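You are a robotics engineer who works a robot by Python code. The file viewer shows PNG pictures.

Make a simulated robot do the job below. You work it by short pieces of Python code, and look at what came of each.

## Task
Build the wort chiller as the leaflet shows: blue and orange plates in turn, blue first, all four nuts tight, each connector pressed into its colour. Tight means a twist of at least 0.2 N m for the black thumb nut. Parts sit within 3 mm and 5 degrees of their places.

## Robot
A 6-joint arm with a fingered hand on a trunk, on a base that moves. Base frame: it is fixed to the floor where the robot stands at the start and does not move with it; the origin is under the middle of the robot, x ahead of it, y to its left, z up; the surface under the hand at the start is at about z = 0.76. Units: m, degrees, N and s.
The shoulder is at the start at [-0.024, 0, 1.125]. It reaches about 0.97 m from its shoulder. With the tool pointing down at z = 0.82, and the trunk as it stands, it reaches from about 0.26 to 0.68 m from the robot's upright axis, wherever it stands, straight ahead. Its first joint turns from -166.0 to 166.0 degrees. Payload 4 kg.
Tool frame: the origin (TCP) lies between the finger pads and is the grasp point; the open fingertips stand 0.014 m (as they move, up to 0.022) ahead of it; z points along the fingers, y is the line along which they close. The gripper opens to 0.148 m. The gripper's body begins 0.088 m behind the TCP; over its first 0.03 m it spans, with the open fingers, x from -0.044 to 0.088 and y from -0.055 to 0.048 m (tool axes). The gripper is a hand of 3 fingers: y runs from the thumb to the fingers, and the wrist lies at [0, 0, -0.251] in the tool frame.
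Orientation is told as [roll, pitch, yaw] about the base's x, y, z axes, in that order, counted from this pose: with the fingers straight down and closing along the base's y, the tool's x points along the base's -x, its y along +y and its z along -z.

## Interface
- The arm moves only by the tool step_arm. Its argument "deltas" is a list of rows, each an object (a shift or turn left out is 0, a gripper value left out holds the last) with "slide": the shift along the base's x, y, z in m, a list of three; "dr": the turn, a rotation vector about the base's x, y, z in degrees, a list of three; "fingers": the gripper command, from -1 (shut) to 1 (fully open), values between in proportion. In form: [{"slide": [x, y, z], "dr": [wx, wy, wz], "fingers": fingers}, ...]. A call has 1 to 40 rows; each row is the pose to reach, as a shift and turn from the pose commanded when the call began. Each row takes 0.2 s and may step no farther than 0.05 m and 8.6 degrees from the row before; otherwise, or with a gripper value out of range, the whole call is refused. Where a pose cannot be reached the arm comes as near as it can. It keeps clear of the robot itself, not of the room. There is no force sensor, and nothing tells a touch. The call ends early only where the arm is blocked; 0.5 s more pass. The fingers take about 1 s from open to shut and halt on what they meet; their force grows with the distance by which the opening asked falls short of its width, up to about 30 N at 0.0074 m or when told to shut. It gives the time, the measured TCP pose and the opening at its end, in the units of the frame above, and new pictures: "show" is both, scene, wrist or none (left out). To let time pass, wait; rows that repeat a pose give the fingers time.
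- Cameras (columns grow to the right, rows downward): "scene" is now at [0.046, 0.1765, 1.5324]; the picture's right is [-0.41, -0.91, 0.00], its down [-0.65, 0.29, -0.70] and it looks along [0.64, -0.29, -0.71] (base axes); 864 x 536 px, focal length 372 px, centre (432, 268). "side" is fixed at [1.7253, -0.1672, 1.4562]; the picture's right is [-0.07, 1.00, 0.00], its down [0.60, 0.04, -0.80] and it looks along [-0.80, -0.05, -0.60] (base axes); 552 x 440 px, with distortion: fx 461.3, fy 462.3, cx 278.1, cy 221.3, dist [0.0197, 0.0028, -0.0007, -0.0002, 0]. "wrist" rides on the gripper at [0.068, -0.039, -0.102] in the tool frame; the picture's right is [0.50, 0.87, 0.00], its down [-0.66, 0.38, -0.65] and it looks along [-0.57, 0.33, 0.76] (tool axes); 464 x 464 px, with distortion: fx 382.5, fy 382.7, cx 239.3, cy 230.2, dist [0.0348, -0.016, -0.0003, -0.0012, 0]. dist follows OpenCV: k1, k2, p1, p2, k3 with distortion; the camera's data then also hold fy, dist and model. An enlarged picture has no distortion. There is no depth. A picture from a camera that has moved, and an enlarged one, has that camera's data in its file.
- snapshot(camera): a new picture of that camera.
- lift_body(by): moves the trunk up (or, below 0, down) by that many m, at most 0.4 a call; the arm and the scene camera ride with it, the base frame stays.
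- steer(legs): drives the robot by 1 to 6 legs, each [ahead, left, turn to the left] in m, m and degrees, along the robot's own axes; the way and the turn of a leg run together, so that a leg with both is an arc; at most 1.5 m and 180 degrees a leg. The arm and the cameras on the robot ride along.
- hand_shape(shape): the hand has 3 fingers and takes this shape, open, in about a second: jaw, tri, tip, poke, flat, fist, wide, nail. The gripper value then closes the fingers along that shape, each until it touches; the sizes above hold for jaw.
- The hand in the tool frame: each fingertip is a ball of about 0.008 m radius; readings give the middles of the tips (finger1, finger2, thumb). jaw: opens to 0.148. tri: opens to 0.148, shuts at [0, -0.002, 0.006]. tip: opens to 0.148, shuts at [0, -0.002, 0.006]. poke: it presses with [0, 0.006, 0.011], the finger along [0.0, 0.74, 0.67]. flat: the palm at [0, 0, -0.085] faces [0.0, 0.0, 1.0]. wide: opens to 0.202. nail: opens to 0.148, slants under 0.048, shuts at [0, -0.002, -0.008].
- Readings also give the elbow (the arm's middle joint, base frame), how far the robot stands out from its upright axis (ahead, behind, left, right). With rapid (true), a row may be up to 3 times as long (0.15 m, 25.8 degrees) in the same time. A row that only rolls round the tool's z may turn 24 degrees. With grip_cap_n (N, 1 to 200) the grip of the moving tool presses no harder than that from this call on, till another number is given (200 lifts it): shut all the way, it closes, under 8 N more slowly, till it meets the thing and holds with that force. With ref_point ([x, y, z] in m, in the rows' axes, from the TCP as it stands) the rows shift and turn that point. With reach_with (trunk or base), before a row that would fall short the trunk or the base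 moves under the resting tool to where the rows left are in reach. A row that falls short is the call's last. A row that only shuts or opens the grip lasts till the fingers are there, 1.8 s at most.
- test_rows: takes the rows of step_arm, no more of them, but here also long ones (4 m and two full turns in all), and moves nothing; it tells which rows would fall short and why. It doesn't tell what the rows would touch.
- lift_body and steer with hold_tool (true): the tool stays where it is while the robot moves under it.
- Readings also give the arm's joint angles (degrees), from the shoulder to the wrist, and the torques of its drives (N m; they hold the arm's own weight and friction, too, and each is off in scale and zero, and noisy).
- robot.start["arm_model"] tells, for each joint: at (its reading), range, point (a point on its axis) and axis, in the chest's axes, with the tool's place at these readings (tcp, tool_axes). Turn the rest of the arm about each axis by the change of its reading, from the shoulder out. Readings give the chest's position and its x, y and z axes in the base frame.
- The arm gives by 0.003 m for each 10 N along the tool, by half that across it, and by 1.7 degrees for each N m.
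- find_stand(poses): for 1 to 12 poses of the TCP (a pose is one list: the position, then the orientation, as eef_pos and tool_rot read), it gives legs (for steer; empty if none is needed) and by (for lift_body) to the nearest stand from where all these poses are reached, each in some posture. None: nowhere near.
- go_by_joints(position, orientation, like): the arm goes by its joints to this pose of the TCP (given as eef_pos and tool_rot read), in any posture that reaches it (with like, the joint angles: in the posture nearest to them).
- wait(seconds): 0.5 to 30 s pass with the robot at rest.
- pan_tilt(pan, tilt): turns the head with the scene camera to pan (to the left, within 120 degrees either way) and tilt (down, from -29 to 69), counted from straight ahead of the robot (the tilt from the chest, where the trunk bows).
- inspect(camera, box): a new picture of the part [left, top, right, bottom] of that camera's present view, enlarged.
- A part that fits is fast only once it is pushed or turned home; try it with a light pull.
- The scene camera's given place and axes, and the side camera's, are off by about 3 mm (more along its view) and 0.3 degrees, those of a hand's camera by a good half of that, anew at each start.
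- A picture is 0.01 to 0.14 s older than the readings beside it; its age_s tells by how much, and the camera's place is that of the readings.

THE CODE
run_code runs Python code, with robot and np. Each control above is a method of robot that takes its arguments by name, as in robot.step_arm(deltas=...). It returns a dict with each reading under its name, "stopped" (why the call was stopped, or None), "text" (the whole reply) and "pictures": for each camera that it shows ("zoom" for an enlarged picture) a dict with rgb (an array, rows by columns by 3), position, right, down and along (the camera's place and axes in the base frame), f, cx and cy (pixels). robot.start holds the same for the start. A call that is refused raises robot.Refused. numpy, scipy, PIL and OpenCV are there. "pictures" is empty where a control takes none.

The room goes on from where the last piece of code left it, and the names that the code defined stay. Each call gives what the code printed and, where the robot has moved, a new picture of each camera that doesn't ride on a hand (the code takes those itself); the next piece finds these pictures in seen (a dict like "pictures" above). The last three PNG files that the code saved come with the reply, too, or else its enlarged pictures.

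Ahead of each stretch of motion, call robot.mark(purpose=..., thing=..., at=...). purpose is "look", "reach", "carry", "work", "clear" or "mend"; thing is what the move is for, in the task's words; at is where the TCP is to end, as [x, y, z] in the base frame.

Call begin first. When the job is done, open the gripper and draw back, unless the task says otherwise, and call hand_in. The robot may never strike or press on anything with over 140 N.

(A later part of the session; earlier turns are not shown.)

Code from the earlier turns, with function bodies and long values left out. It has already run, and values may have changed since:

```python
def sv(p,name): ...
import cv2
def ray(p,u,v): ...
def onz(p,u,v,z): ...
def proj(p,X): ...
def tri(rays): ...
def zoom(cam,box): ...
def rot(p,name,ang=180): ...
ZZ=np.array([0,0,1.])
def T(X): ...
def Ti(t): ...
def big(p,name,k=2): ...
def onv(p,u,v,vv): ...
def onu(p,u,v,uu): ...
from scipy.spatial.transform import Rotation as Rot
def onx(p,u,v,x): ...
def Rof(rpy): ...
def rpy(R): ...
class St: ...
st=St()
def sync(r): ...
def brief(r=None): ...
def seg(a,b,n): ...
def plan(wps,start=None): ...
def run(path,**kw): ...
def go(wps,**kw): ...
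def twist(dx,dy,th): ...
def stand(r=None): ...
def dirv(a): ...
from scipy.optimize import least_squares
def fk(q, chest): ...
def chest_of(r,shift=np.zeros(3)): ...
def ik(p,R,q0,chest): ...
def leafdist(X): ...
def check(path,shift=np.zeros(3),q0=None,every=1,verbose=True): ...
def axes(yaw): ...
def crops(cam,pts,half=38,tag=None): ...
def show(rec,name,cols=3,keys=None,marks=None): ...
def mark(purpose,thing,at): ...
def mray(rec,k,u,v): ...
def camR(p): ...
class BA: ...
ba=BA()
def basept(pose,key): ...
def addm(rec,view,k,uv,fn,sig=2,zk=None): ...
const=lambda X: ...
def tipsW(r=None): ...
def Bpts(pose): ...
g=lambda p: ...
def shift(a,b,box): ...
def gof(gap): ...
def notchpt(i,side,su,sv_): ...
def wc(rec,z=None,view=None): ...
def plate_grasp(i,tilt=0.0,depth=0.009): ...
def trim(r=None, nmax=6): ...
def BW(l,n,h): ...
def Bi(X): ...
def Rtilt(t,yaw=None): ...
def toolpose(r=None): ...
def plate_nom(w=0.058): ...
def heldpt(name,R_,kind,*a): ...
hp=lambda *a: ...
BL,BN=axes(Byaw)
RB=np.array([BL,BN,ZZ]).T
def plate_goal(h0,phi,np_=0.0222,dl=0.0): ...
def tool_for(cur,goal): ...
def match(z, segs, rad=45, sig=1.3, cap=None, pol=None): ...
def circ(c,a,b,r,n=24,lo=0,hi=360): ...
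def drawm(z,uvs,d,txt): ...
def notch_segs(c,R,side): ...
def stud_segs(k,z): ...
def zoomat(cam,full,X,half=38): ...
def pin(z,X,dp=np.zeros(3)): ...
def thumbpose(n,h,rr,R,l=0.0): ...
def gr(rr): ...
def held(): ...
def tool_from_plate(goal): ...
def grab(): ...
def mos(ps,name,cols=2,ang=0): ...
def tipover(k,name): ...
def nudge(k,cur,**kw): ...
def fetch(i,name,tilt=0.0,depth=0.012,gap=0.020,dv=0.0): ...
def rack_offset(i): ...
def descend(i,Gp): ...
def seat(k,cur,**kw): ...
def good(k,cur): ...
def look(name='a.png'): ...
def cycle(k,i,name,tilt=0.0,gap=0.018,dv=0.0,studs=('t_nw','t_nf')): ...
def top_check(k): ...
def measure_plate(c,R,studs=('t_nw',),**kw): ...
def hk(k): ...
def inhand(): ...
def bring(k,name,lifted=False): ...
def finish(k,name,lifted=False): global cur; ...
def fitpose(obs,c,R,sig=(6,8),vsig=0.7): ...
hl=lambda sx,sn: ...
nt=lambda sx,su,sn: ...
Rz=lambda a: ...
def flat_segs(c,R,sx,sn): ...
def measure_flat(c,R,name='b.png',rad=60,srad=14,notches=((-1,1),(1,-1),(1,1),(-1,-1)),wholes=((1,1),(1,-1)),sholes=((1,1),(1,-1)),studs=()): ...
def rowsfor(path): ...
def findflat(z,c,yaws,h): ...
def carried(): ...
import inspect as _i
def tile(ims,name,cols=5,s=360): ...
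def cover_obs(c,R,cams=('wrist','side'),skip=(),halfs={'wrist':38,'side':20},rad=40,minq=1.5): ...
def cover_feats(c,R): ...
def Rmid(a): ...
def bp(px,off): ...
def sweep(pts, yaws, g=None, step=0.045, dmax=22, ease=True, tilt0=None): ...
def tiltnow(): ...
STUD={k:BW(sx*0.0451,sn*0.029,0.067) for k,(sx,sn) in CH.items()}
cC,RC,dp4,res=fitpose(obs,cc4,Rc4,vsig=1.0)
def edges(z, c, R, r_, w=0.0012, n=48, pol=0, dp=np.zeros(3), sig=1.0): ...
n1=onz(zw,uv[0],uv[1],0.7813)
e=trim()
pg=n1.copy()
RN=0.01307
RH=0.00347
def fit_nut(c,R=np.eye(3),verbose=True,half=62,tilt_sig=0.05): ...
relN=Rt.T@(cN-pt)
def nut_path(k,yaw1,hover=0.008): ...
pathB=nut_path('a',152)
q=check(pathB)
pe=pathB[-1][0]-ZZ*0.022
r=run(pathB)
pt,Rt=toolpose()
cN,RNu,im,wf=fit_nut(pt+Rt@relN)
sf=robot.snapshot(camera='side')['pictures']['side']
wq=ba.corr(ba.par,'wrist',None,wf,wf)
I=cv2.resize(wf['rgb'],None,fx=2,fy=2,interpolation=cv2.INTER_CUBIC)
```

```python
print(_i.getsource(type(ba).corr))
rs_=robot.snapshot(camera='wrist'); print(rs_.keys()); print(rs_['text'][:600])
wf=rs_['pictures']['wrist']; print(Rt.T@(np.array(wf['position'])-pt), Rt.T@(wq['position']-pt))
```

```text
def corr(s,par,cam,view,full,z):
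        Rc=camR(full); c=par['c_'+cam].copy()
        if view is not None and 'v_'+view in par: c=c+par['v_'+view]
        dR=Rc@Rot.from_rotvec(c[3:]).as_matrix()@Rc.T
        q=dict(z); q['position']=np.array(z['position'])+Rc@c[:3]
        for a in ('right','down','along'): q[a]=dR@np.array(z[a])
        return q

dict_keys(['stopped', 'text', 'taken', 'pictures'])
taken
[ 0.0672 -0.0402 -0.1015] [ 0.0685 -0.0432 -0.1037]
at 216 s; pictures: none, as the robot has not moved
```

```python
def world_obs(wf,dp0=np.zeros(3),names=None,rad=55,minq=1.6):
    obs=[]; ims=[]; wq=ba.corr(ba.par,'wrist',None,wf,wf)
    items=[]
    for k,(X,rs) in cover_feats(cC,RC).items():
        if k[0]=='p': items.append((k,cC+RC@X,[circ(cC+RC@X,BL,BN,r_) for r_ in rs]))
    for k in 'abcd':
        t=STUD[k]; d=t-wq['position']; s=np.cross(d,ZZ); s/=np.linalg.norm(s)
        items.append(('t'+k,t,[circ(t,BL,BN,0.0014)]*2+[[t-ZZ*0.0045+s*0.003,t-ZZ*0.012+s*0.003],[t-ZZ*0.0045-s*0.003,t-ZZ*0.012-s*0.003]]))
        X=cC+RC@cover_feats(cC,RC)['h'+k][0]; f_=np.cross(ZZ,s); f_*=-np.sign(f_@d)
        items.append(('h'+k,X,[circ(X,f_,s,0.0043,lo=-110,hi=110)]))
    X=cC+ZZ*0.026; items.append(('knob',X,[circ(X,BL,BN,0.0095)]))
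    for k,X,segs in items:
        if names is not None and k not in names: continue
        z=zoomat('wrist',wf,X-dp0,45)
        if z is None: continue
        d,q_,uvs=match(z,[np.array(s_)-dp0 for s_ in segs],rad=rad)
        ims.append(drawm(z,uvs,d,f'{k} {np.round(d,1)} q{q_:.1f}'))
        if q_>minq: obs.append((k,z,X,pin(z,X-dp0)+d))
    return obs,ims
def fit_dp(obs,dp0=np.zeros(3),sig=(3,3,1.5)):
    def f(x): return np.concatenate([(pin(z,X,x*1e-3)-uv)/3 for k,z,X,uv in obs]+[(x-dp0*1e3)/np.array(sig)])
    o=least_squares(f,dp0*1e3,loss='cauchy',f_scale=1.5)
    return o.x*1e-3,{ob[0]:round(float(np.linalg.norm(o.fun[2*i:2*i+2])*3),1) for i,ob in enumerate(obs)}
obs,ims=world_obs(wf,names=['pb','tb','ha','knob','hb'],rad=70)
dpw,res=fit_dp(obs); print(RB.T@dpw*1e3,res)
cN,RNu,im,wf=fit_nut(cN)
def side_nut(c,sf=None,rad=40):
    sf=sf or robot.snapshot(camera='side')['pictures']['side']; z=zoomat('side',sf,c-ZZ*0.008,16)
    d,q_,uvs=match(z,[circ(c,BL,BN,0.0132),circ(c,BL,BN,0.0035),circ(c,BL,BN,0.0036)],rad=rad)
    return z,pin(z,c)+d,drawm(z,uvs,d,f'side nut {np.round(d,1)} q{q_:.1f}')
zs_,uvs_,ims_=side_nut(cN+dpw)
print('wrist: nut vs stud',(Bi(cN+dpw)-Bi(STUD['a']))*1e3)
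print('side at that height',(Bi(onz(zs_,*uvs_,(cN+dpw)[2]))-Bi(STUD['a']))*1e3)
segs,t=stud_segs('t_nf',zs_); d,q_,uvs=match(zs_,segs,rad=10); print('stud in side',d,q_)
tile(ims+[im,ims_],'a.png',4,470)
```

```text
[-3.1108 -2.0438 -1.0821] {'pb': 4.7, 'ha': 1.1, 'tb': 1.2, 'hb': 2.0, 'knob': 39.9}
nut fit: inliers 58 / 65 normal deg [0.3 1.2]
wrist: nut vs stud [-4.6512  0.4189 21.2415]
side at that height [-6.4966 -0.009  21.2415]
stud in side [0.1504 1.6635] 2.239643757052863
at 216 s; pictures: a.png
```

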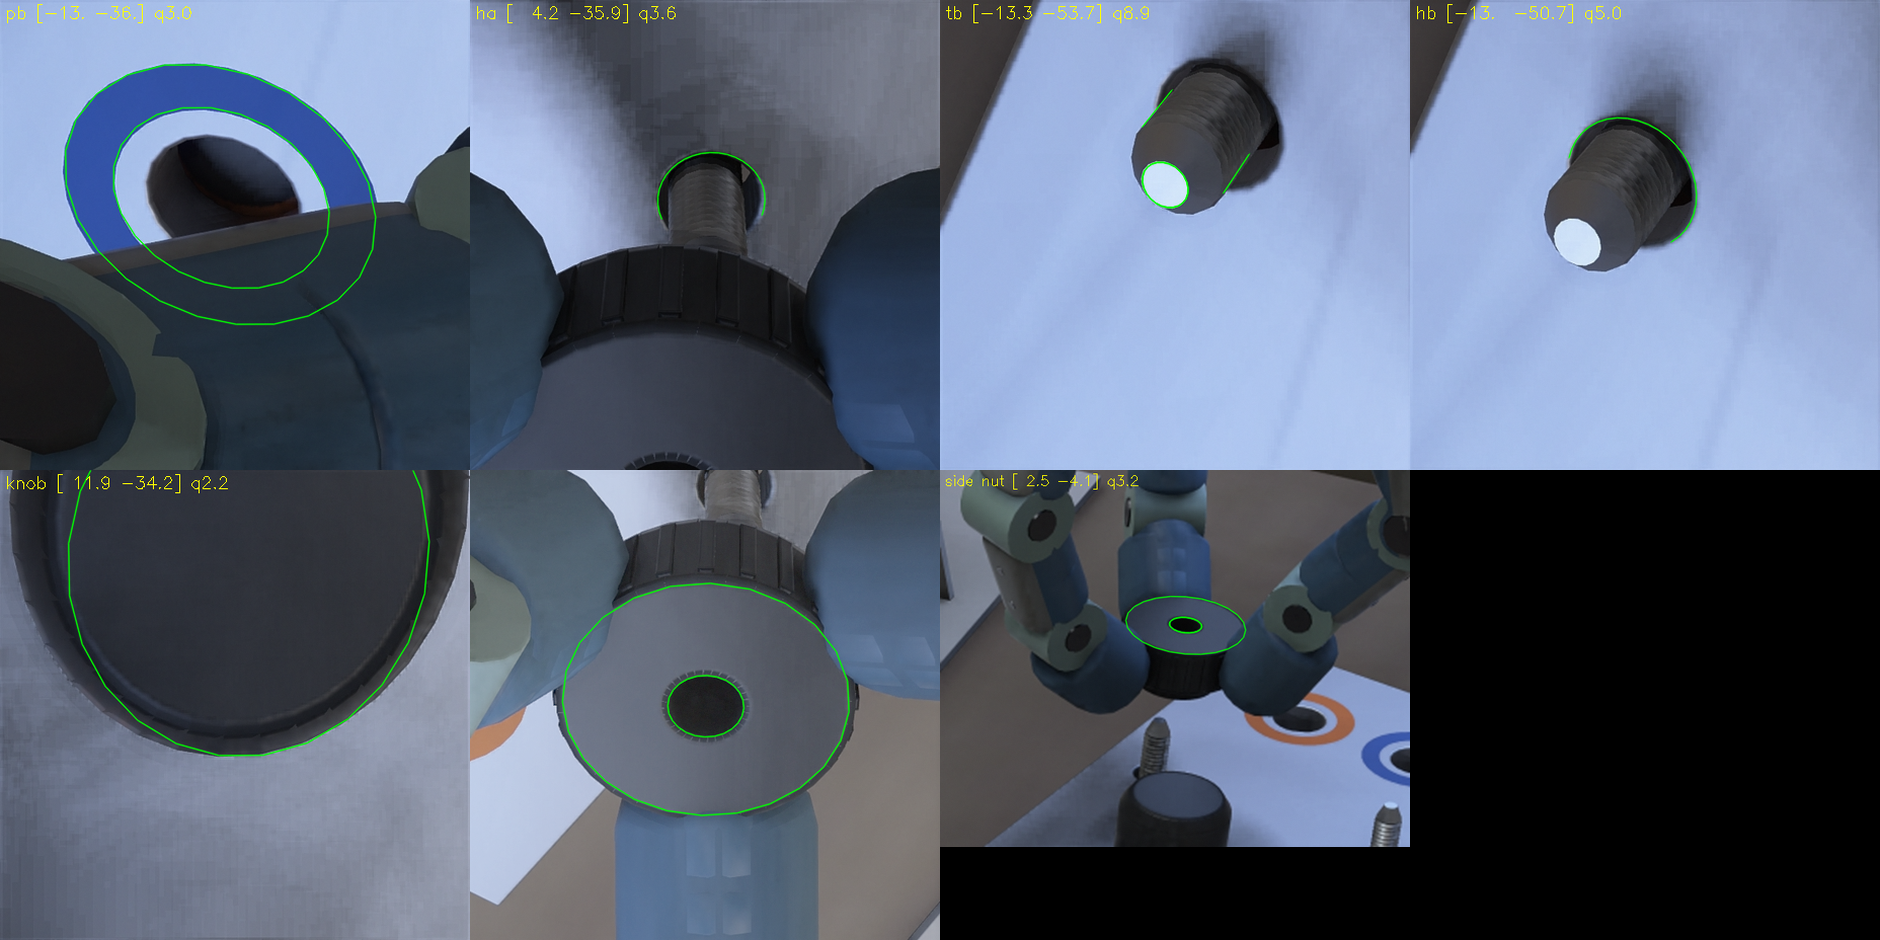

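```python
def nut_off(k,names,dp0,c0=None,use_side=True,fn='a.png'):
    pt,Rt=toolpose()
    cN,RNu,im,wf=fit_nut(pt+Rt@relN if c0 is None else c0)
    obs,ims=world_obs(wf,dp0,names=names,rad=50)
    dpw,res=fit_dp(obs,dp0,sig=(2,2,1.0))
    wq=ba.corr(ba.par,'wrist',None,wf,wf); ow=wq['position']+dpw; cw=cN+dpw; dw=(cw-ow)/np.linalg.norm(cw-ow)
    zs_,uvs_,ims_=side_nut(cw,rad=25); os_,ds_=ray(zs_,*uvs_)
    def f(x):
        X=cw+x*1e-3
        return np.r_[np.cross(X-ow,dw)/0.00025,((X-cw)@dw)/0.001,np.cross(X-os_,ds_)/(0.0003 if use_side else 1)]
    X=cw+least_squares(f,np.zeros(3),loss='soft_l1').x*1e-3
    print('dp',np.round(RB.T@dpw*1e3,1),res)
    print('wrist',np.round((Bi(cw)-Bi(STUD[k]))*1e3,1),'both',np.round((Bi(X)-Bi(STUD[k]))*1e3,1),'side miss %.1f'%(np.linalg.norm(np.cross(X-os_,ds_))*1e3),'reading',np.round((Bi(pt)-Bi(STUD[k]))*1e3,1),'cmd',np.round((Bi(st.p)-Bi(STUD[k]))*1e3,1))
    tile(ims+[im,ims_],fn,4,470)
    return X,dpw
r=go([(st.p+BL*0.0047-BN*0.0008-ZZ*0.005,None,None,2)]); brief(r); print(r['fingertips'])
XN,dpw=nut_off('a',['pb','tb','ha','hb'],dpw)
```

```text
t 216.6 T [0.5967 0.2534 0.8602] rot [0.2, 0.1, 151.6] gap 0.0228 q [99.0, 63.7, 0.0, 60.0, 8.8, 57.9, -160.6] stop None
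[[0.0152, 0.0078, 0.0049], [-0.0159, 0.008, 0.0053], [0.0006, -0.0196, 0.0061]]
nut fit: inliers 58 / 66 normal deg [0.3 1.2]
dp [-2.5 -0.2 -1.5] {'pb': 1.4, 'ha': 67.3, 'tb': 2.3, 'hb': 1.0}
wrist [ 0.7  0.6 16.8] both [ 1.   1.1 17.5] side miss 0.3 reading [ 4.7 -0.4 19. ] cmd [ 4.6 -1.3 18.3]
at 217 s; pictures: scene, side, a.png
```

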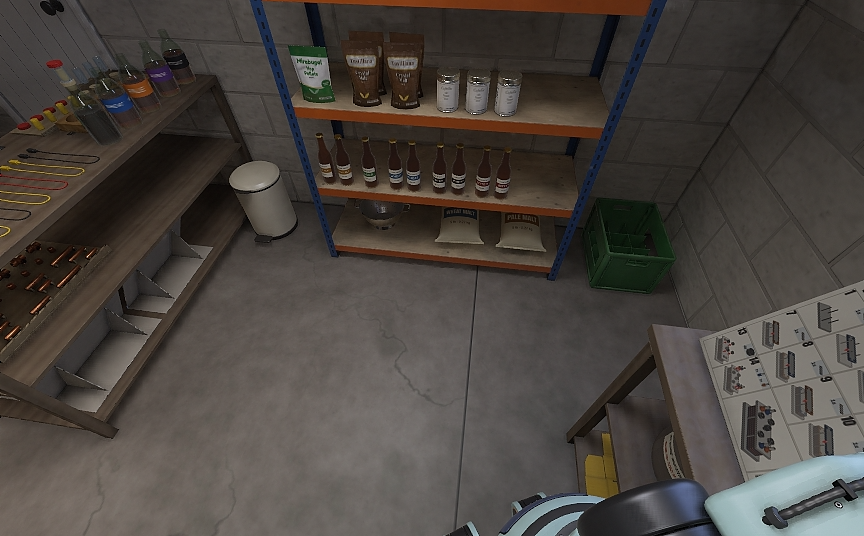

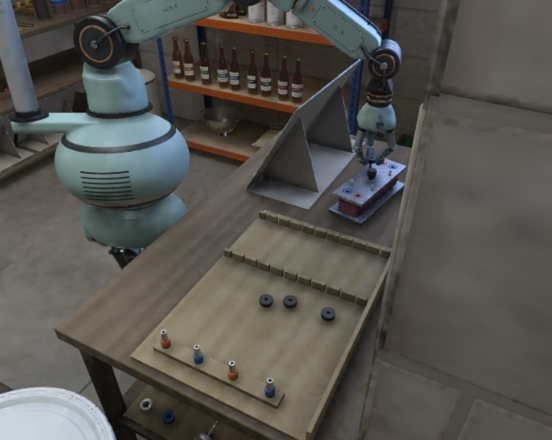

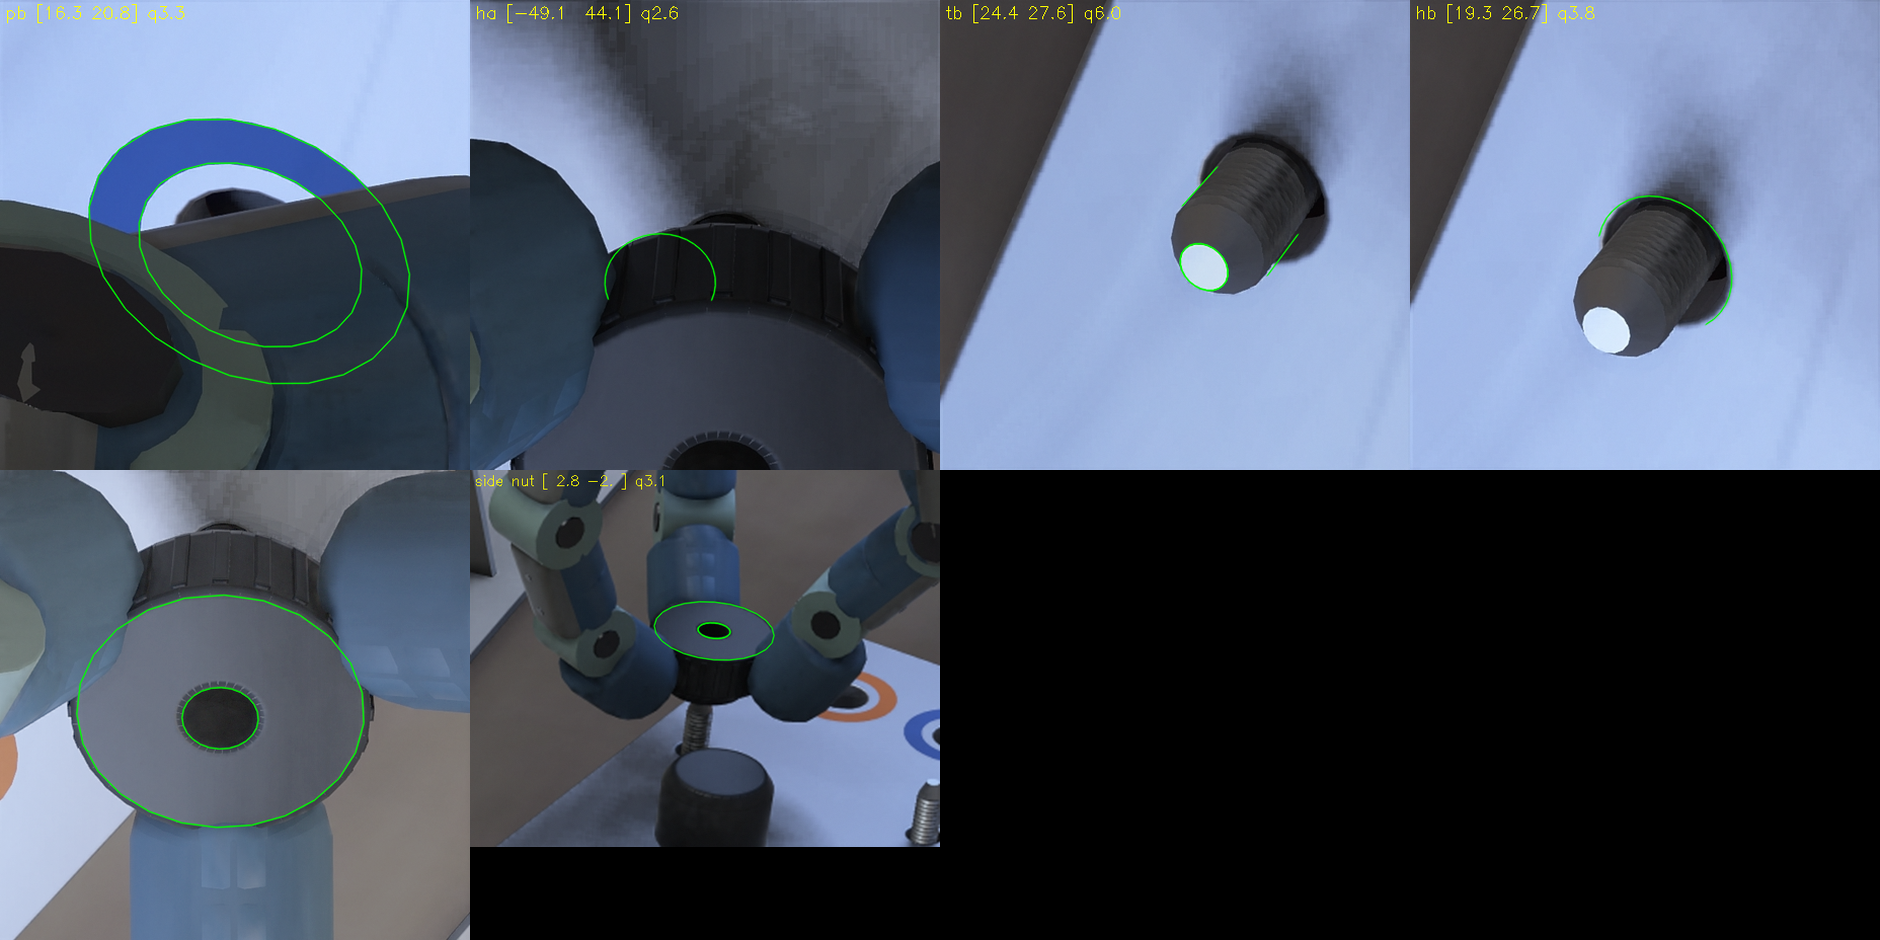

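```python
r=go([(st.p-BL*0.0012-BN*0.0007-ZZ*0.003,None,None,1),(st.p-BL*0.0012-BN*0.0007-ZZ*0.0098,None,None,3)]); brief(r); print(r['fingertips'],r['joint torques'])
XN,dpw=nut_off('a',['pb','tb','hb'],dpw)
```

```text
t 217.7 T [0.5927 0.252  0.851 ] rot [0.2, 0.1, 151.6] gap 0.0229 q [98.8, 64.6, 0.0, 60.0, 8.9, 57.0, -160.4] stop None
[[0.0152, 0.0078, 0.0049], [-0.0159, 0.008, 0.0053], [0.0006, -0.0196, 0.0061]] [2.74, -26.67, 0.32, -6.26, 0.0, -0.09, 0.11]
nut fit: inliers 50 / 59 normal deg [0.6 0.2]
dp [-3.8 -1.6 -0.9] {'pb': 2.5, 'tb': 2.3, 'hb': 0.6}
wrist [-0.6 -0.9  6.8] both [-0.3 -0.4  7.5] side miss 0.3 reading [ 1.1 -2.6  9.8] cmd [ 3.4 -2.   8.5]
at 218 s; pictures: scene, side, a.png
```

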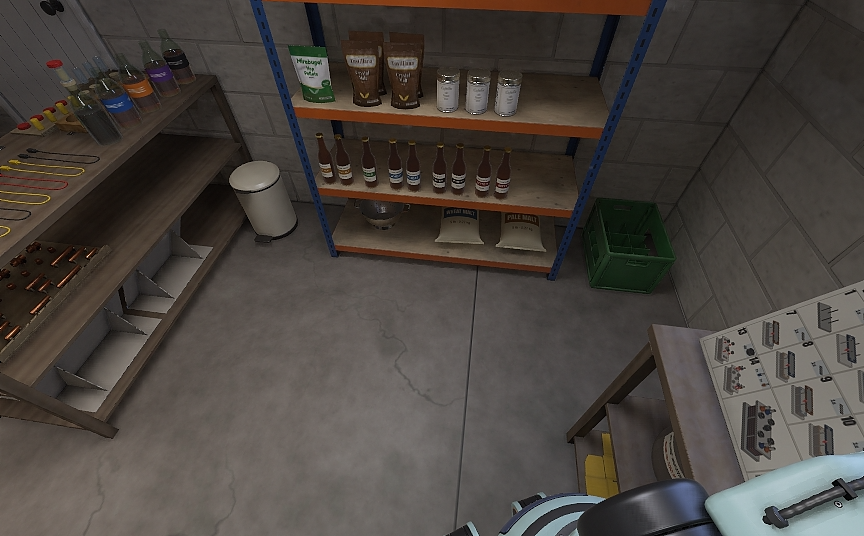

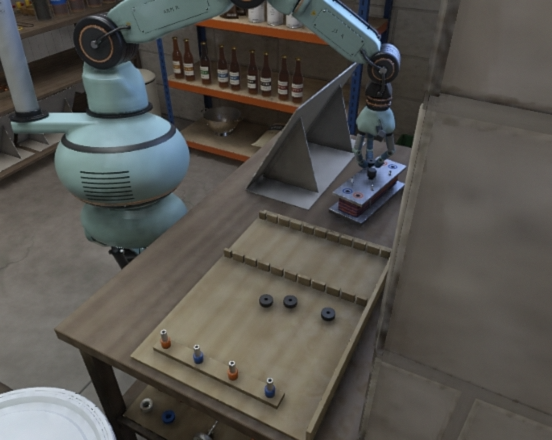

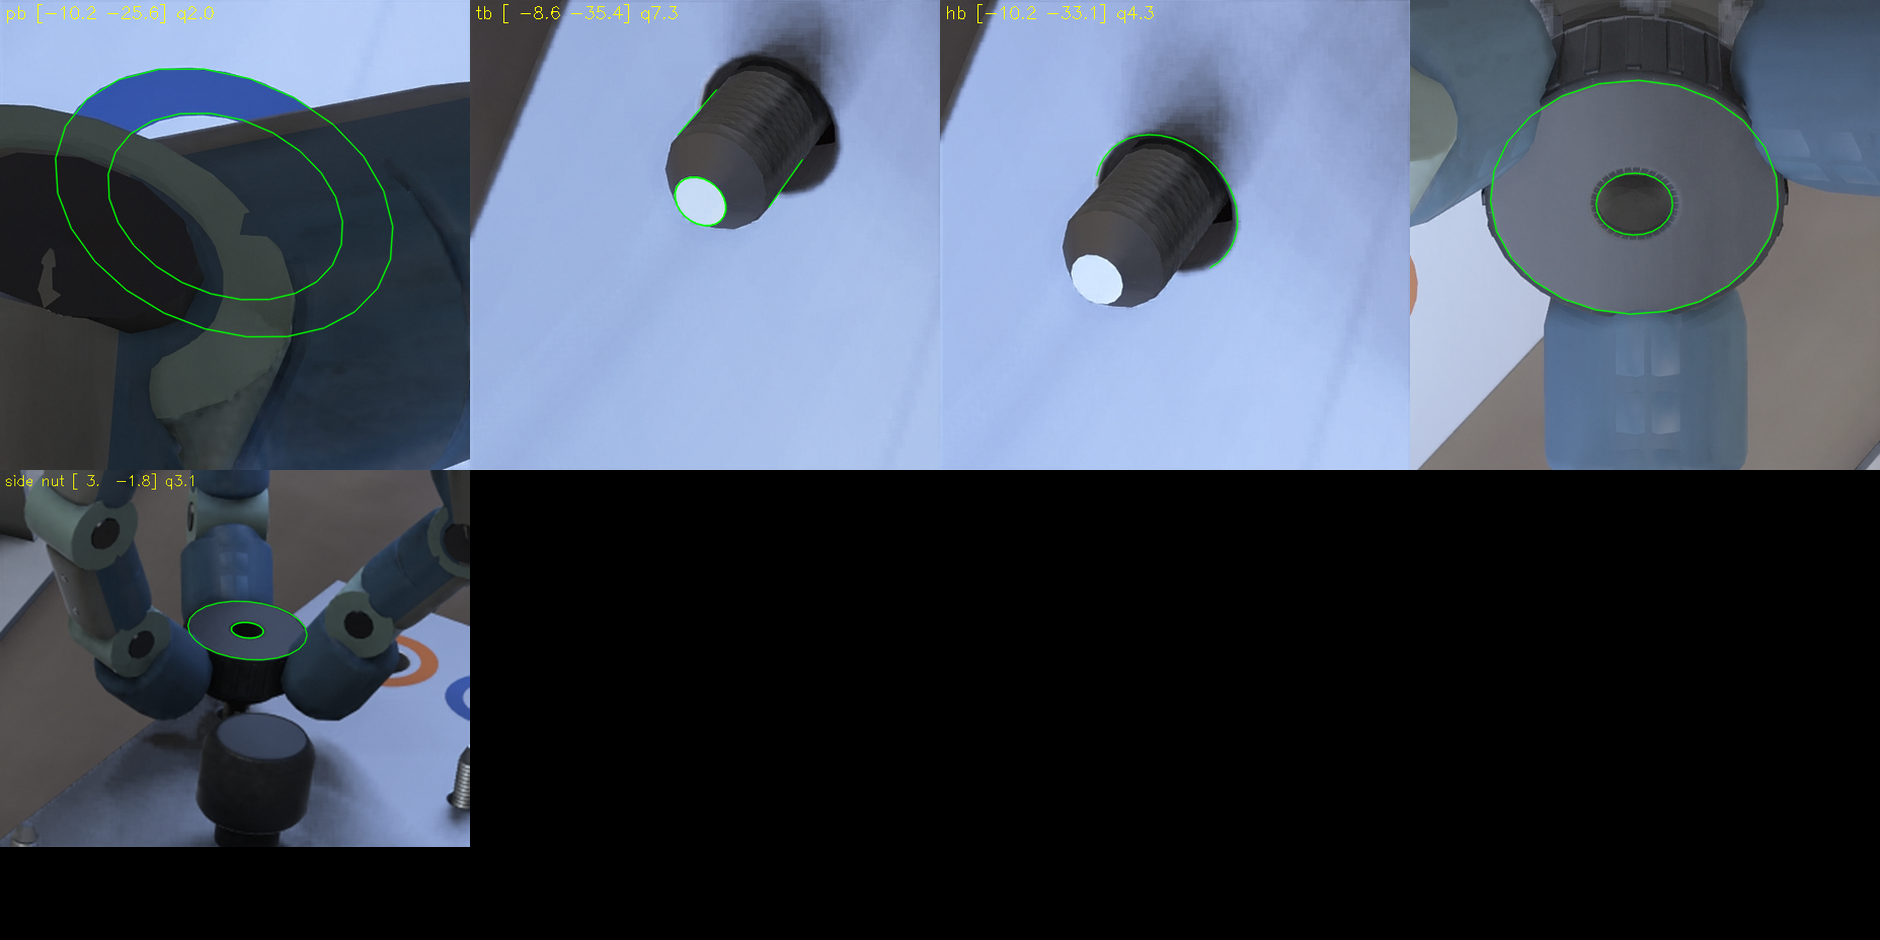

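```python
r=go([(st.p-ZZ*0.0045,None,None,3)]); brief(r); print(r['fingertips'],r['joint torques'])
dp0=RB@np.array([-0.003,-0.0008,-0.001])
XN,dpw=nut_off('a',['tb','hb'],dp0)
```

```text
t 218.7 T [0.5946 0.2526 0.8463] rot [0.2, 0.1, 151.6] gap 0.0228 q [98.7, 64.9, 0.0, 60.0, 8.9, 56.7, -160.5] stop None
[[0.0152, 0.0078, 0.0049], [-0.0159, 0.008, 0.0053], [0.0006, -0.0196, 0.0061]] [2.89, -26.76, 0.57, -6.19, -0.02, -0.06, 0.01]
nut fit: inliers 44 / 57 normal deg [0.6 0.2]
dp [-2.5 -1.9 -1. ] {'tb': 1.1, 'hb': 1.4}
wrist [-0.2 -0.9  4. ] both [-0.3 -0.6  4.1] side miss 0.7 reading [ 2.8 -1.7  5.1] cmd [ 3.4 -2.   4. ]
at 219 s; pictures: scene, side, a.png
```

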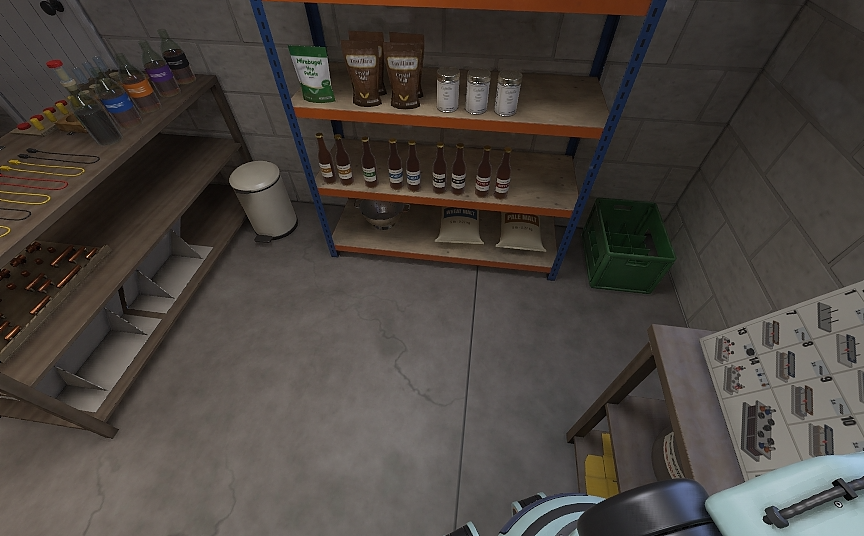

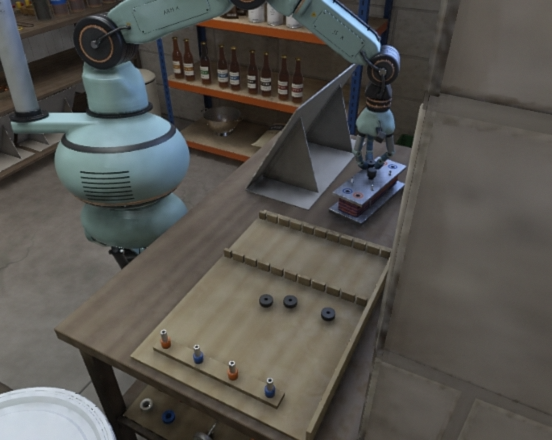

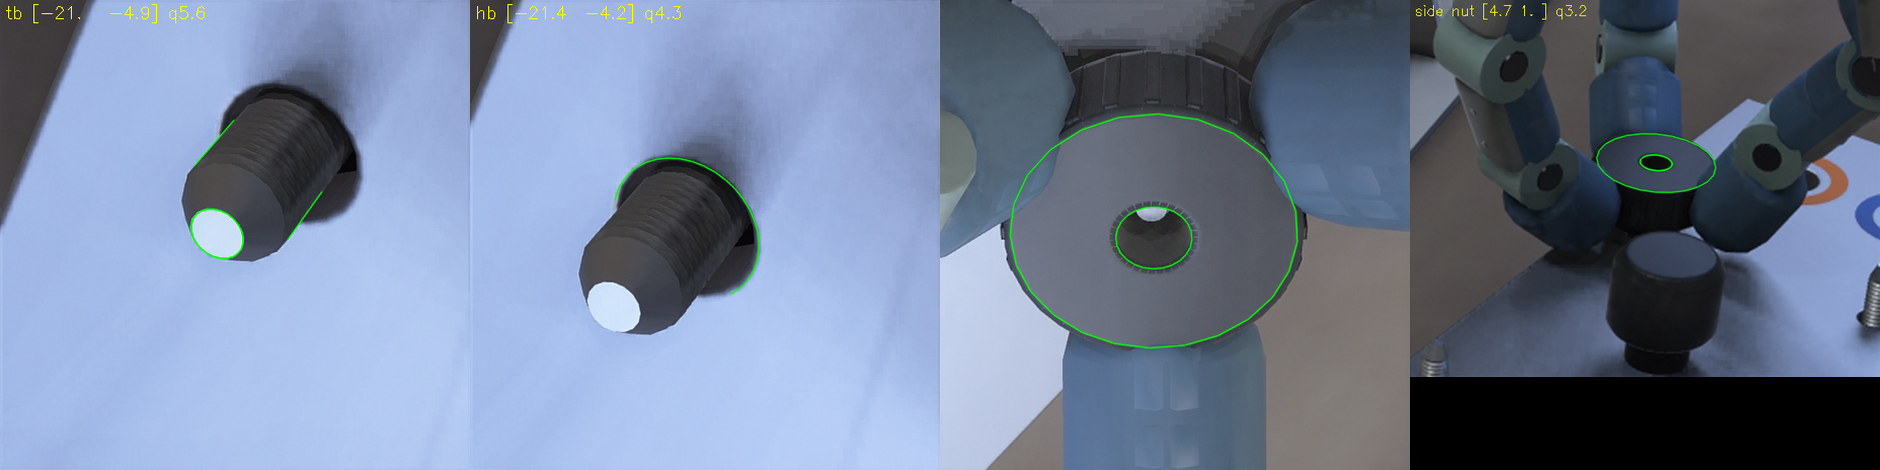

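```python
def tip_depth(c0=None,fn=None):
    pt,Rt=toolpose()
    cN,RNu,im,wf=fit_nut(pt+Rt@relN if c0 is None else c0,verbose=False,tilt_sig=0.02)
    z=zoomat('wrist',wf,cN,30); out=[]
    G=z['rgb'].astype(float).mean(2); uvh=proj(z,circ(cN,BL,BN,RH*0.97,36)); M=np.zeros(G.shape,np.uint8); cv2.fillPoly(M,[np.int32(uvh)],1)
    best=None
    for dep in np.arange(-0.004,0.0071,0.0001):
        t=cN-ZZ*dep; A=np.zeros(G.shape,np.uint8); B=A.copy()
        cv2.fillPoly(A,[np.int32(proj(z,circ(t,BL,BN,0.0014))*8)],1,shift=3); cv2.fillPoly(B,[np.int32(proj(z,circ(t,BL,BN,0.0021))*8)],1,shift=3)
        if dep>0: A&=M; B&=M
        B=B&(1-A)
        if A.sum()<60 or B.sum()<60: continue
        s_=G[A>0].mean()-G[B>0].mean()
        if best is None or s_>best[0]: best=(s_,dep)
    im=(255*(z['rgb']/255.)**0.6).astype(np.uint8)
    for c_,r_ in [(cN,RH),(cN-ZZ*best[1],0.0014)]: cv2.polylines(im,[np.int32(proj(z,circ(c_,BL,BN,r_))*8)],False,(0,255,0),1,cv2.LINE_AA,3)
    print('nut top above tip %.1f mm (contrast %.0f); nut in tool'%(best[1]*1e3,best[0]),np.round(camR(wf).T@(cN-ba.corr(ba.par,'wrist',None,wf,wf)['position'])*1e3,1))
    return best[1],im,wf
d0,im0,_=tip_depth()
r=go([(st.p-ZZ*0.003,None,None,2)]); brief(r); print(r['fingertips'],r['joint torques'])
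d1,im1,wf=tip_depth()
tile([im0,im1,wf['rgb']],'a.png',3,600)
```

```text
nut top above tip 4.7 mm (contrast 108); nut in tool [  0.3  -9.4 132. ]
t 219.4 T [0.5951 0.2532 0.844 ] rot [0.2, 0.1, 151.6] gap 0.0228 q [98.7, 65.2, 0.0, 59.9, 8.9, 56.5, -160.5] stop None
[[0.0152, 0.0078, 0.0049], [-0.0159, 0.008, 0.0053], [0.0006, -0.0196, 0.0061]] [3.0, -26.34, 0.56, -5.73, 0.02, -0.05, 0.14]
nut top above tip 1.5 mm (contrast 126); nut in tool [  0.4  -9.3 132. ]
at 219 s; pictures: scene, side, a.png
```

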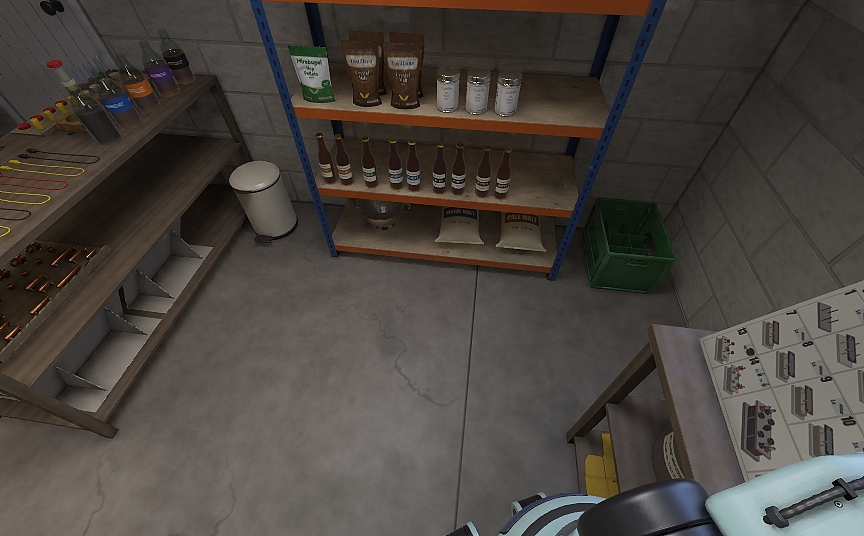

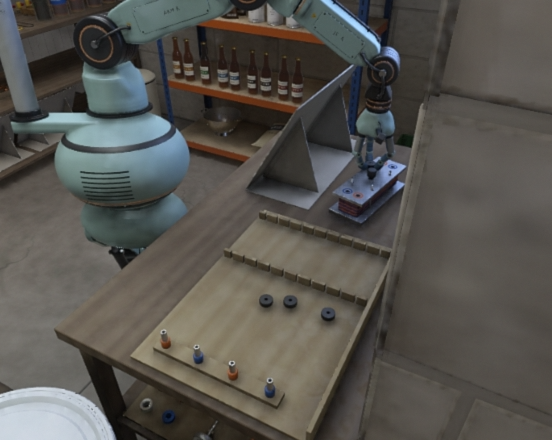

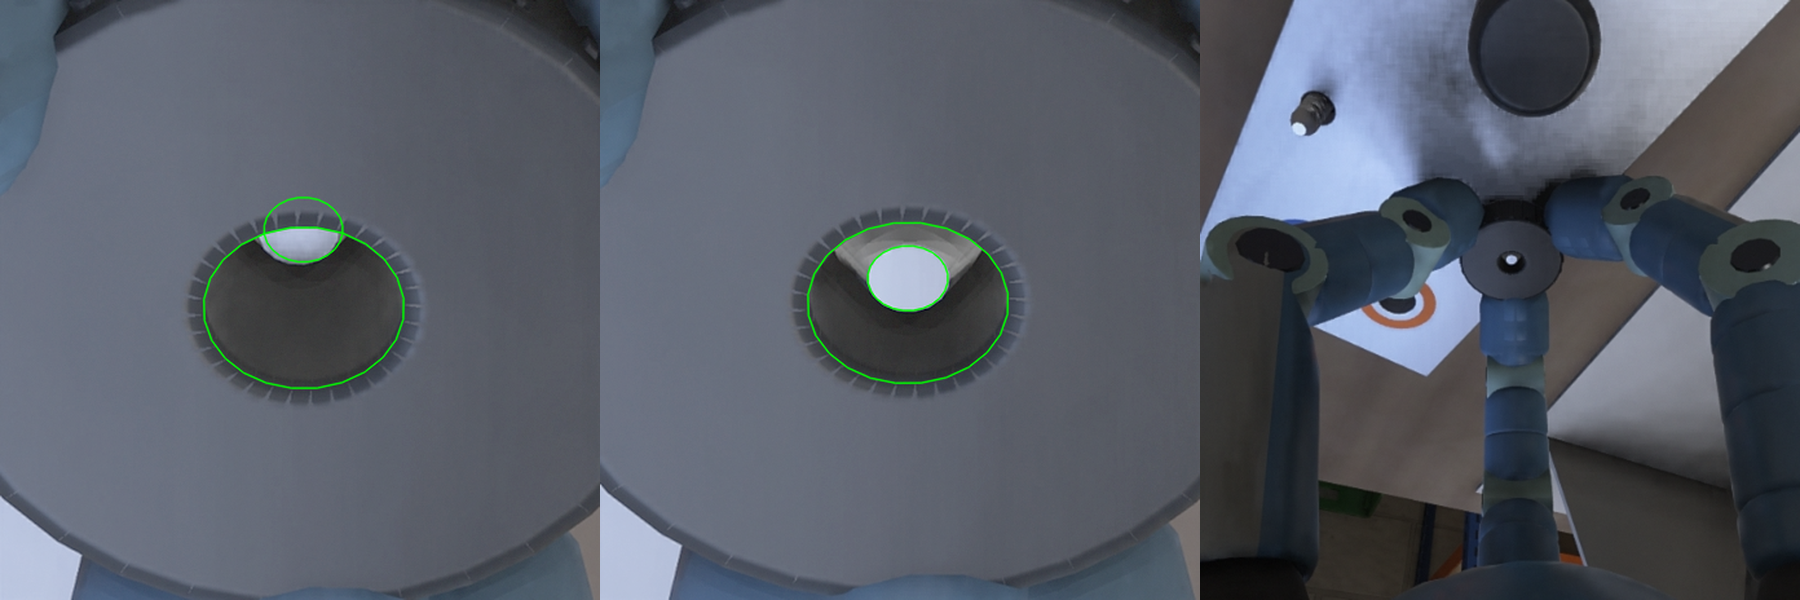

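```python
st.yaw=152.0
def turn(da,dp=np.zeros(3),step=20,g=None,**kw):
    n=int(np.ceil(abs(da)/step)); p0=st.p.copy(); y0=st.yaw
    pth=[(p0+dp*(i+1)/n,Rof([0,0,y0+da*(i+1)/n]),st.g if g is None else g) for i in range(n)]
    r=run(pth,rapid=True,**kw); st.yaw=y0+da
    print('yaw cmd %.1f read %.1f'%((st.yaw+180)%360-180,r['tool_rot'][2]),'q6',r['joint angles'][-1],'tq',r['joint torques'],'gap',r['finger_gap'],'pos',np.round((Bi(np.array(r['eef_pos']))-Bi(st.stud))*1e3,1))
    return r
st.stud=STUD['a']
mark('work','black thumb nut',st.p-ZZ*0.002)
r=turn(-90,BN*0.0011-ZZ*0.0015,step=15); print(r['fingertips'])
d1,im1,wf=tip_depth()
sf=robot.snapshot(camera='side')['pictures']['side']
tile([im1,wf['rgb'],zoomat('side',sf,STUD['a'],18)['rgb']],'a.png',3,600)
```

```text
yaw cmd 62.0 read 61.7 q6 -70.8 tq [5.36, -22.38, 0.35, -3.4, -0.91, 0.83, 0.08] gap 0.0225 pos [2.  0.2 1.7]
[[0.0152, 0.0089, 0.0059], [-0.0165, 0.0085, 0.0046], [0.0, -0.0179, 0.0052]]
nut top above tip 1.2 mm (contrast 71); nut in tool [  1.2  -8.5 132.8]
at 221 s; pictures: scene, side, a.png
```

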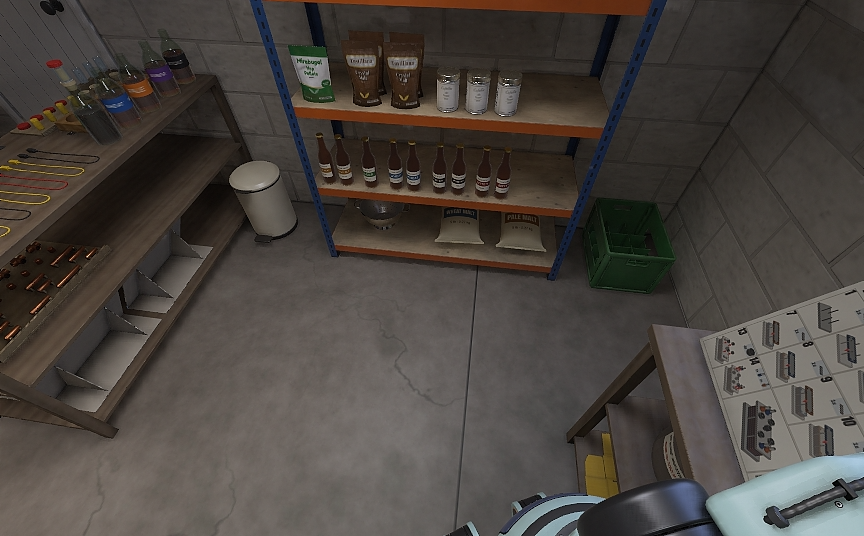

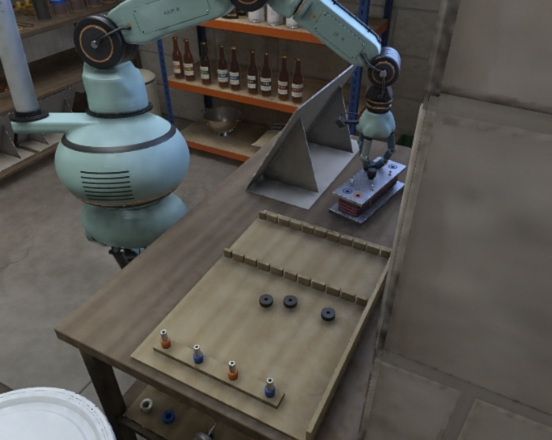

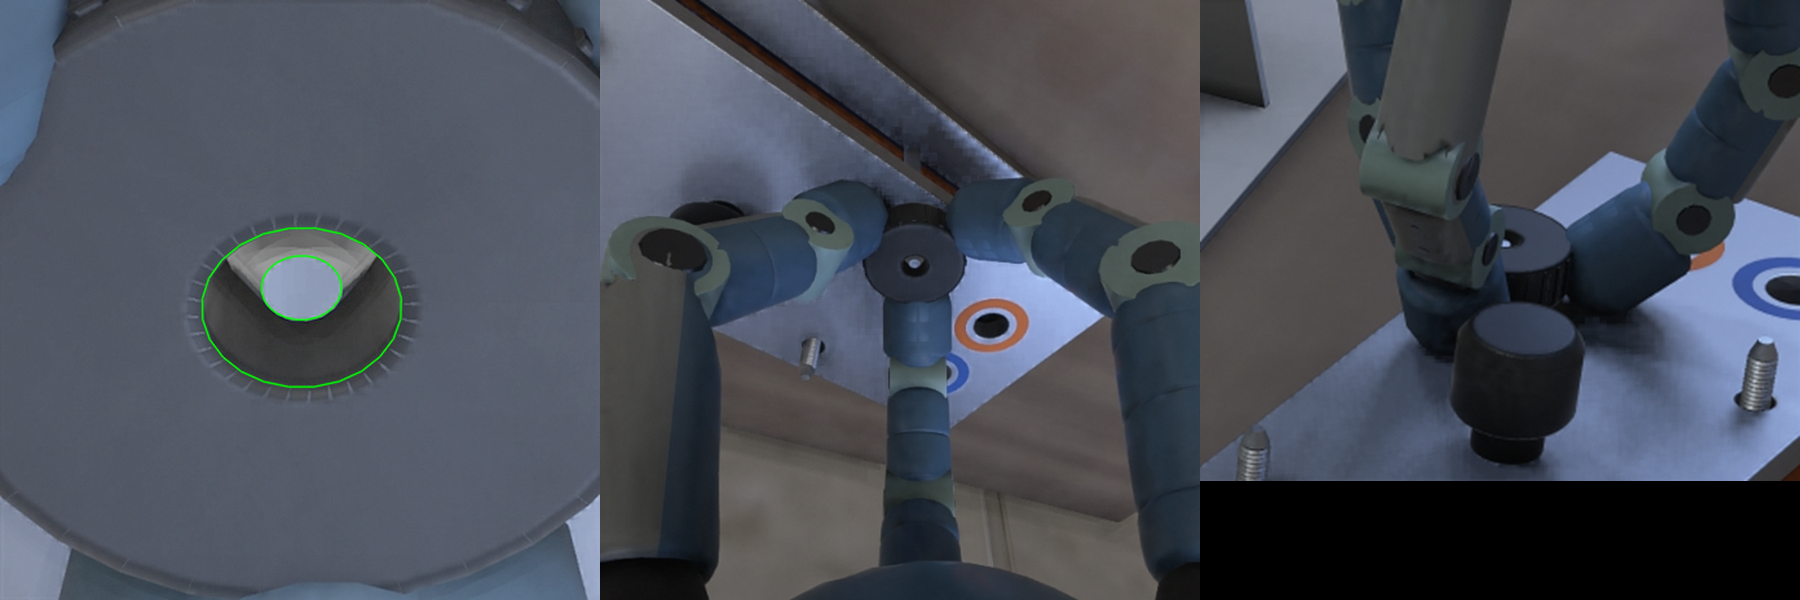

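```python
r=turn(-120,-BL*0.0005-ZZ*0.0002,step=20); print(r['fingertips'])
d1,im0,wf=tip_depth()
if r['joint torques'][-1]<0.25:
    r=turn(-116,-ZZ*0.0003,step=20); print(r['fingertips'])
d1,im1,wf=tip_depth()
sf=robot.snapshot(camera='side')['pictures']['side']
tile([im0,im1,wf['rgb'],zoomat('side',sf,STUD['a'],18)['rgb']],'a.png',4,470)
```

```text
yaw cmd -58.0 read -58.5 q6 49.7 tq [2.59, -23.8, 0.87, -3.59, 0.19, 1.13, 0.1] gap 0.0224 pos [3.6 0.  1.7]
[[0.0156, 0.0085, 0.0054], [-0.0145, 0.0087, 0.0049], [0.0, -0.0179, 0.0052]]
nut top above tip 0.8 mm (contrast 79); nut in tool [  2.   -9.3 133. ]
yaw cmd -174.0 read -174.5 q6 166.0 tq [0.67, -24.86, 0.56, -5.74, 0.63, -0.25, 0.12] gap 0.0224 pos [ 3.  -0.4  1.1]
[[0.0157, 0.0074, 0.0054], [-0.0151, 0.0083, 0.0049], [-0.0006, -0.0187, 0.0049]]
nut top above tip 0.5 mm (contrast 95); nut in tool [  1.1  -9.4 132.5]
at 224 s; pictures: scene, side, a.png
```

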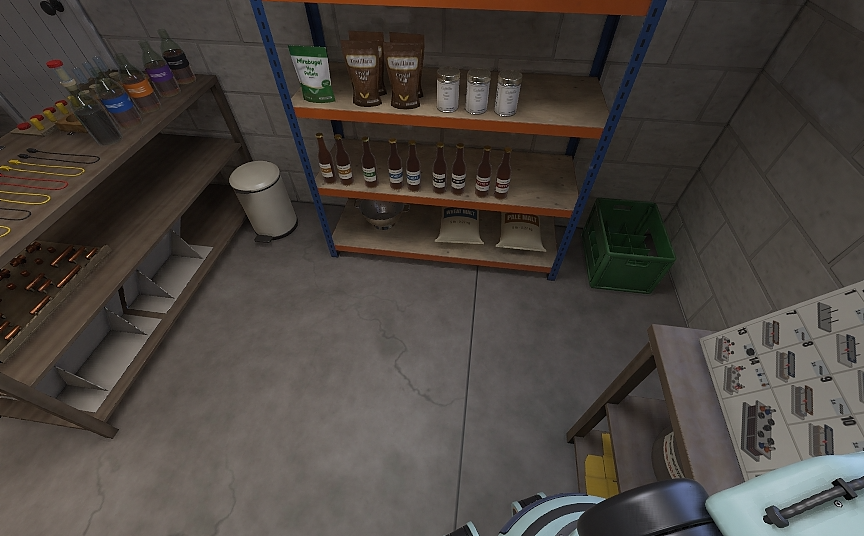

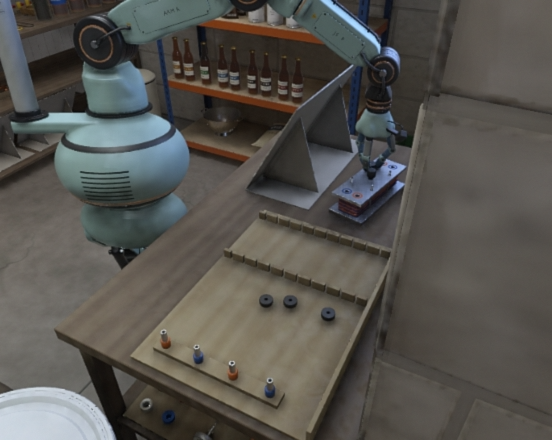

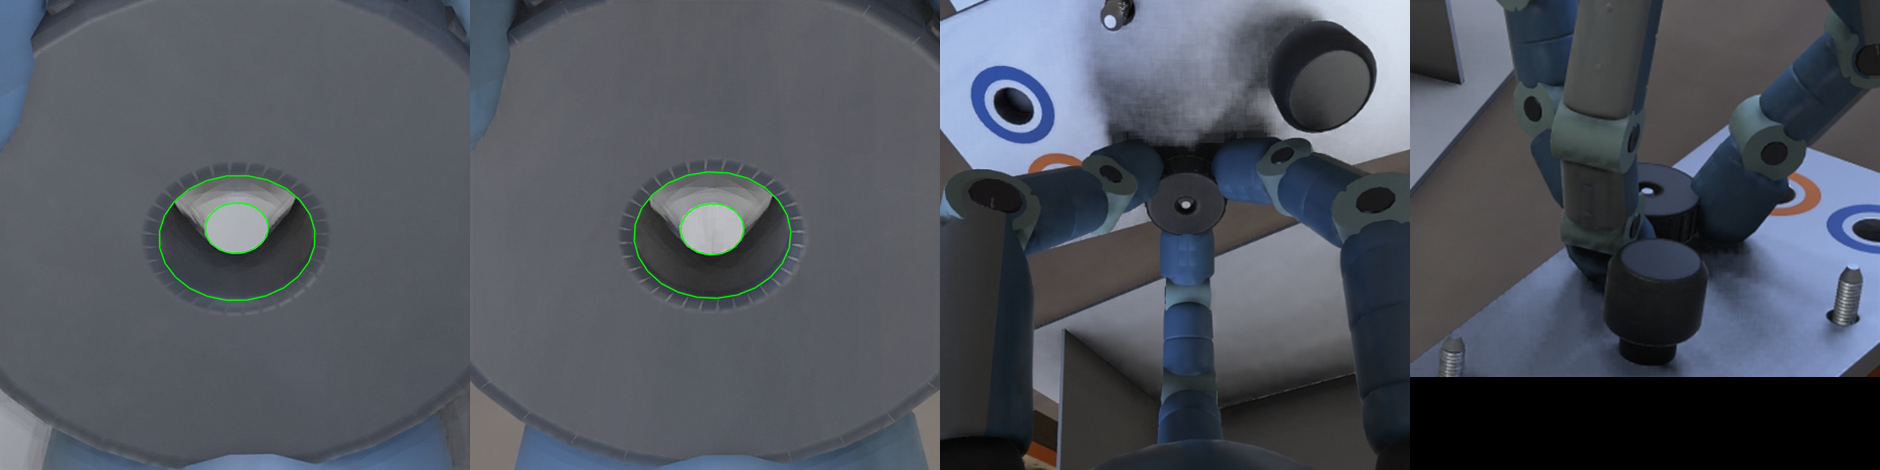

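```python
def regrip(back,cap=15,ro=0.023):
    p0=st.p.copy(); y0=st.yaw; n=int(np.ceil(back/23.5))
    pth=[(p0,st.R,gr(ro))]+[(p0,Rof([0,0,y0+back*(i+1)/n]),gr(ro)) for i in range(n)]
    r=run(pth); st.yaw=y0+back; print('open',r['finger_gap'],r['fingertips'],'tq',r['joint torques'],'q6',r['joint angles'][-1])
    d,im,wf=tip_depth()
    r=go([(None,None,-1,1)],grip_cap_n=cap); print('shut',r['finger_gap'],r['fingertips'],'tq',r['joint torques'])
    return im,wf
im0,wf0=regrip(326)
r=turn(-120,-ZZ*0.0002,step=20); print(r['fingertips'])
d1,im1,wf=tip_depth()
tile([im0,wf0['rgb'],im1,wf['rgb']],'a.png',4,470)
```

```text
open 0.0284 [[0.0187, 0.0155, 0.006], [-0.0182, 0.0115, 0.0048], [0.0003, -0.0221, 0.0061]] tq [3.85, -23.51, 0.47, -5.28, -0.29, -0.58, -0.06] q6 -160.5
nut top above tip 0.6 mm (contrast 119); nut in tool [  0.2  -9.4 131.6]
shut 0.0268 [[0.0158, 0.0148, 0.0076], [-0.0174, 0.0104, 0.0061], [-0.0002, -0.023, 0.0067]] tq [3.64, -24.4, 0.5, -6.02, -0.48, -1.1, 0.04]
yaw cmd 32.0 read 32.4 q6 -41.4 tq [7.7, -25.14, 0.58, -5.02, -1.43, 0.22, 0.22] gap 0.0244 pos [-0.8 -2.5 -0.7]
[[0.0146, 0.002, 0.0061], [-0.0104, 0.015, 0.004], [0.0003, -0.0188, 0.004]]
nut top above tip -0.0 mm (contrast 53); nut in tool [ -0.5  -6.1 131.9]
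at 230 s; pictures: scene, side, a.png
```

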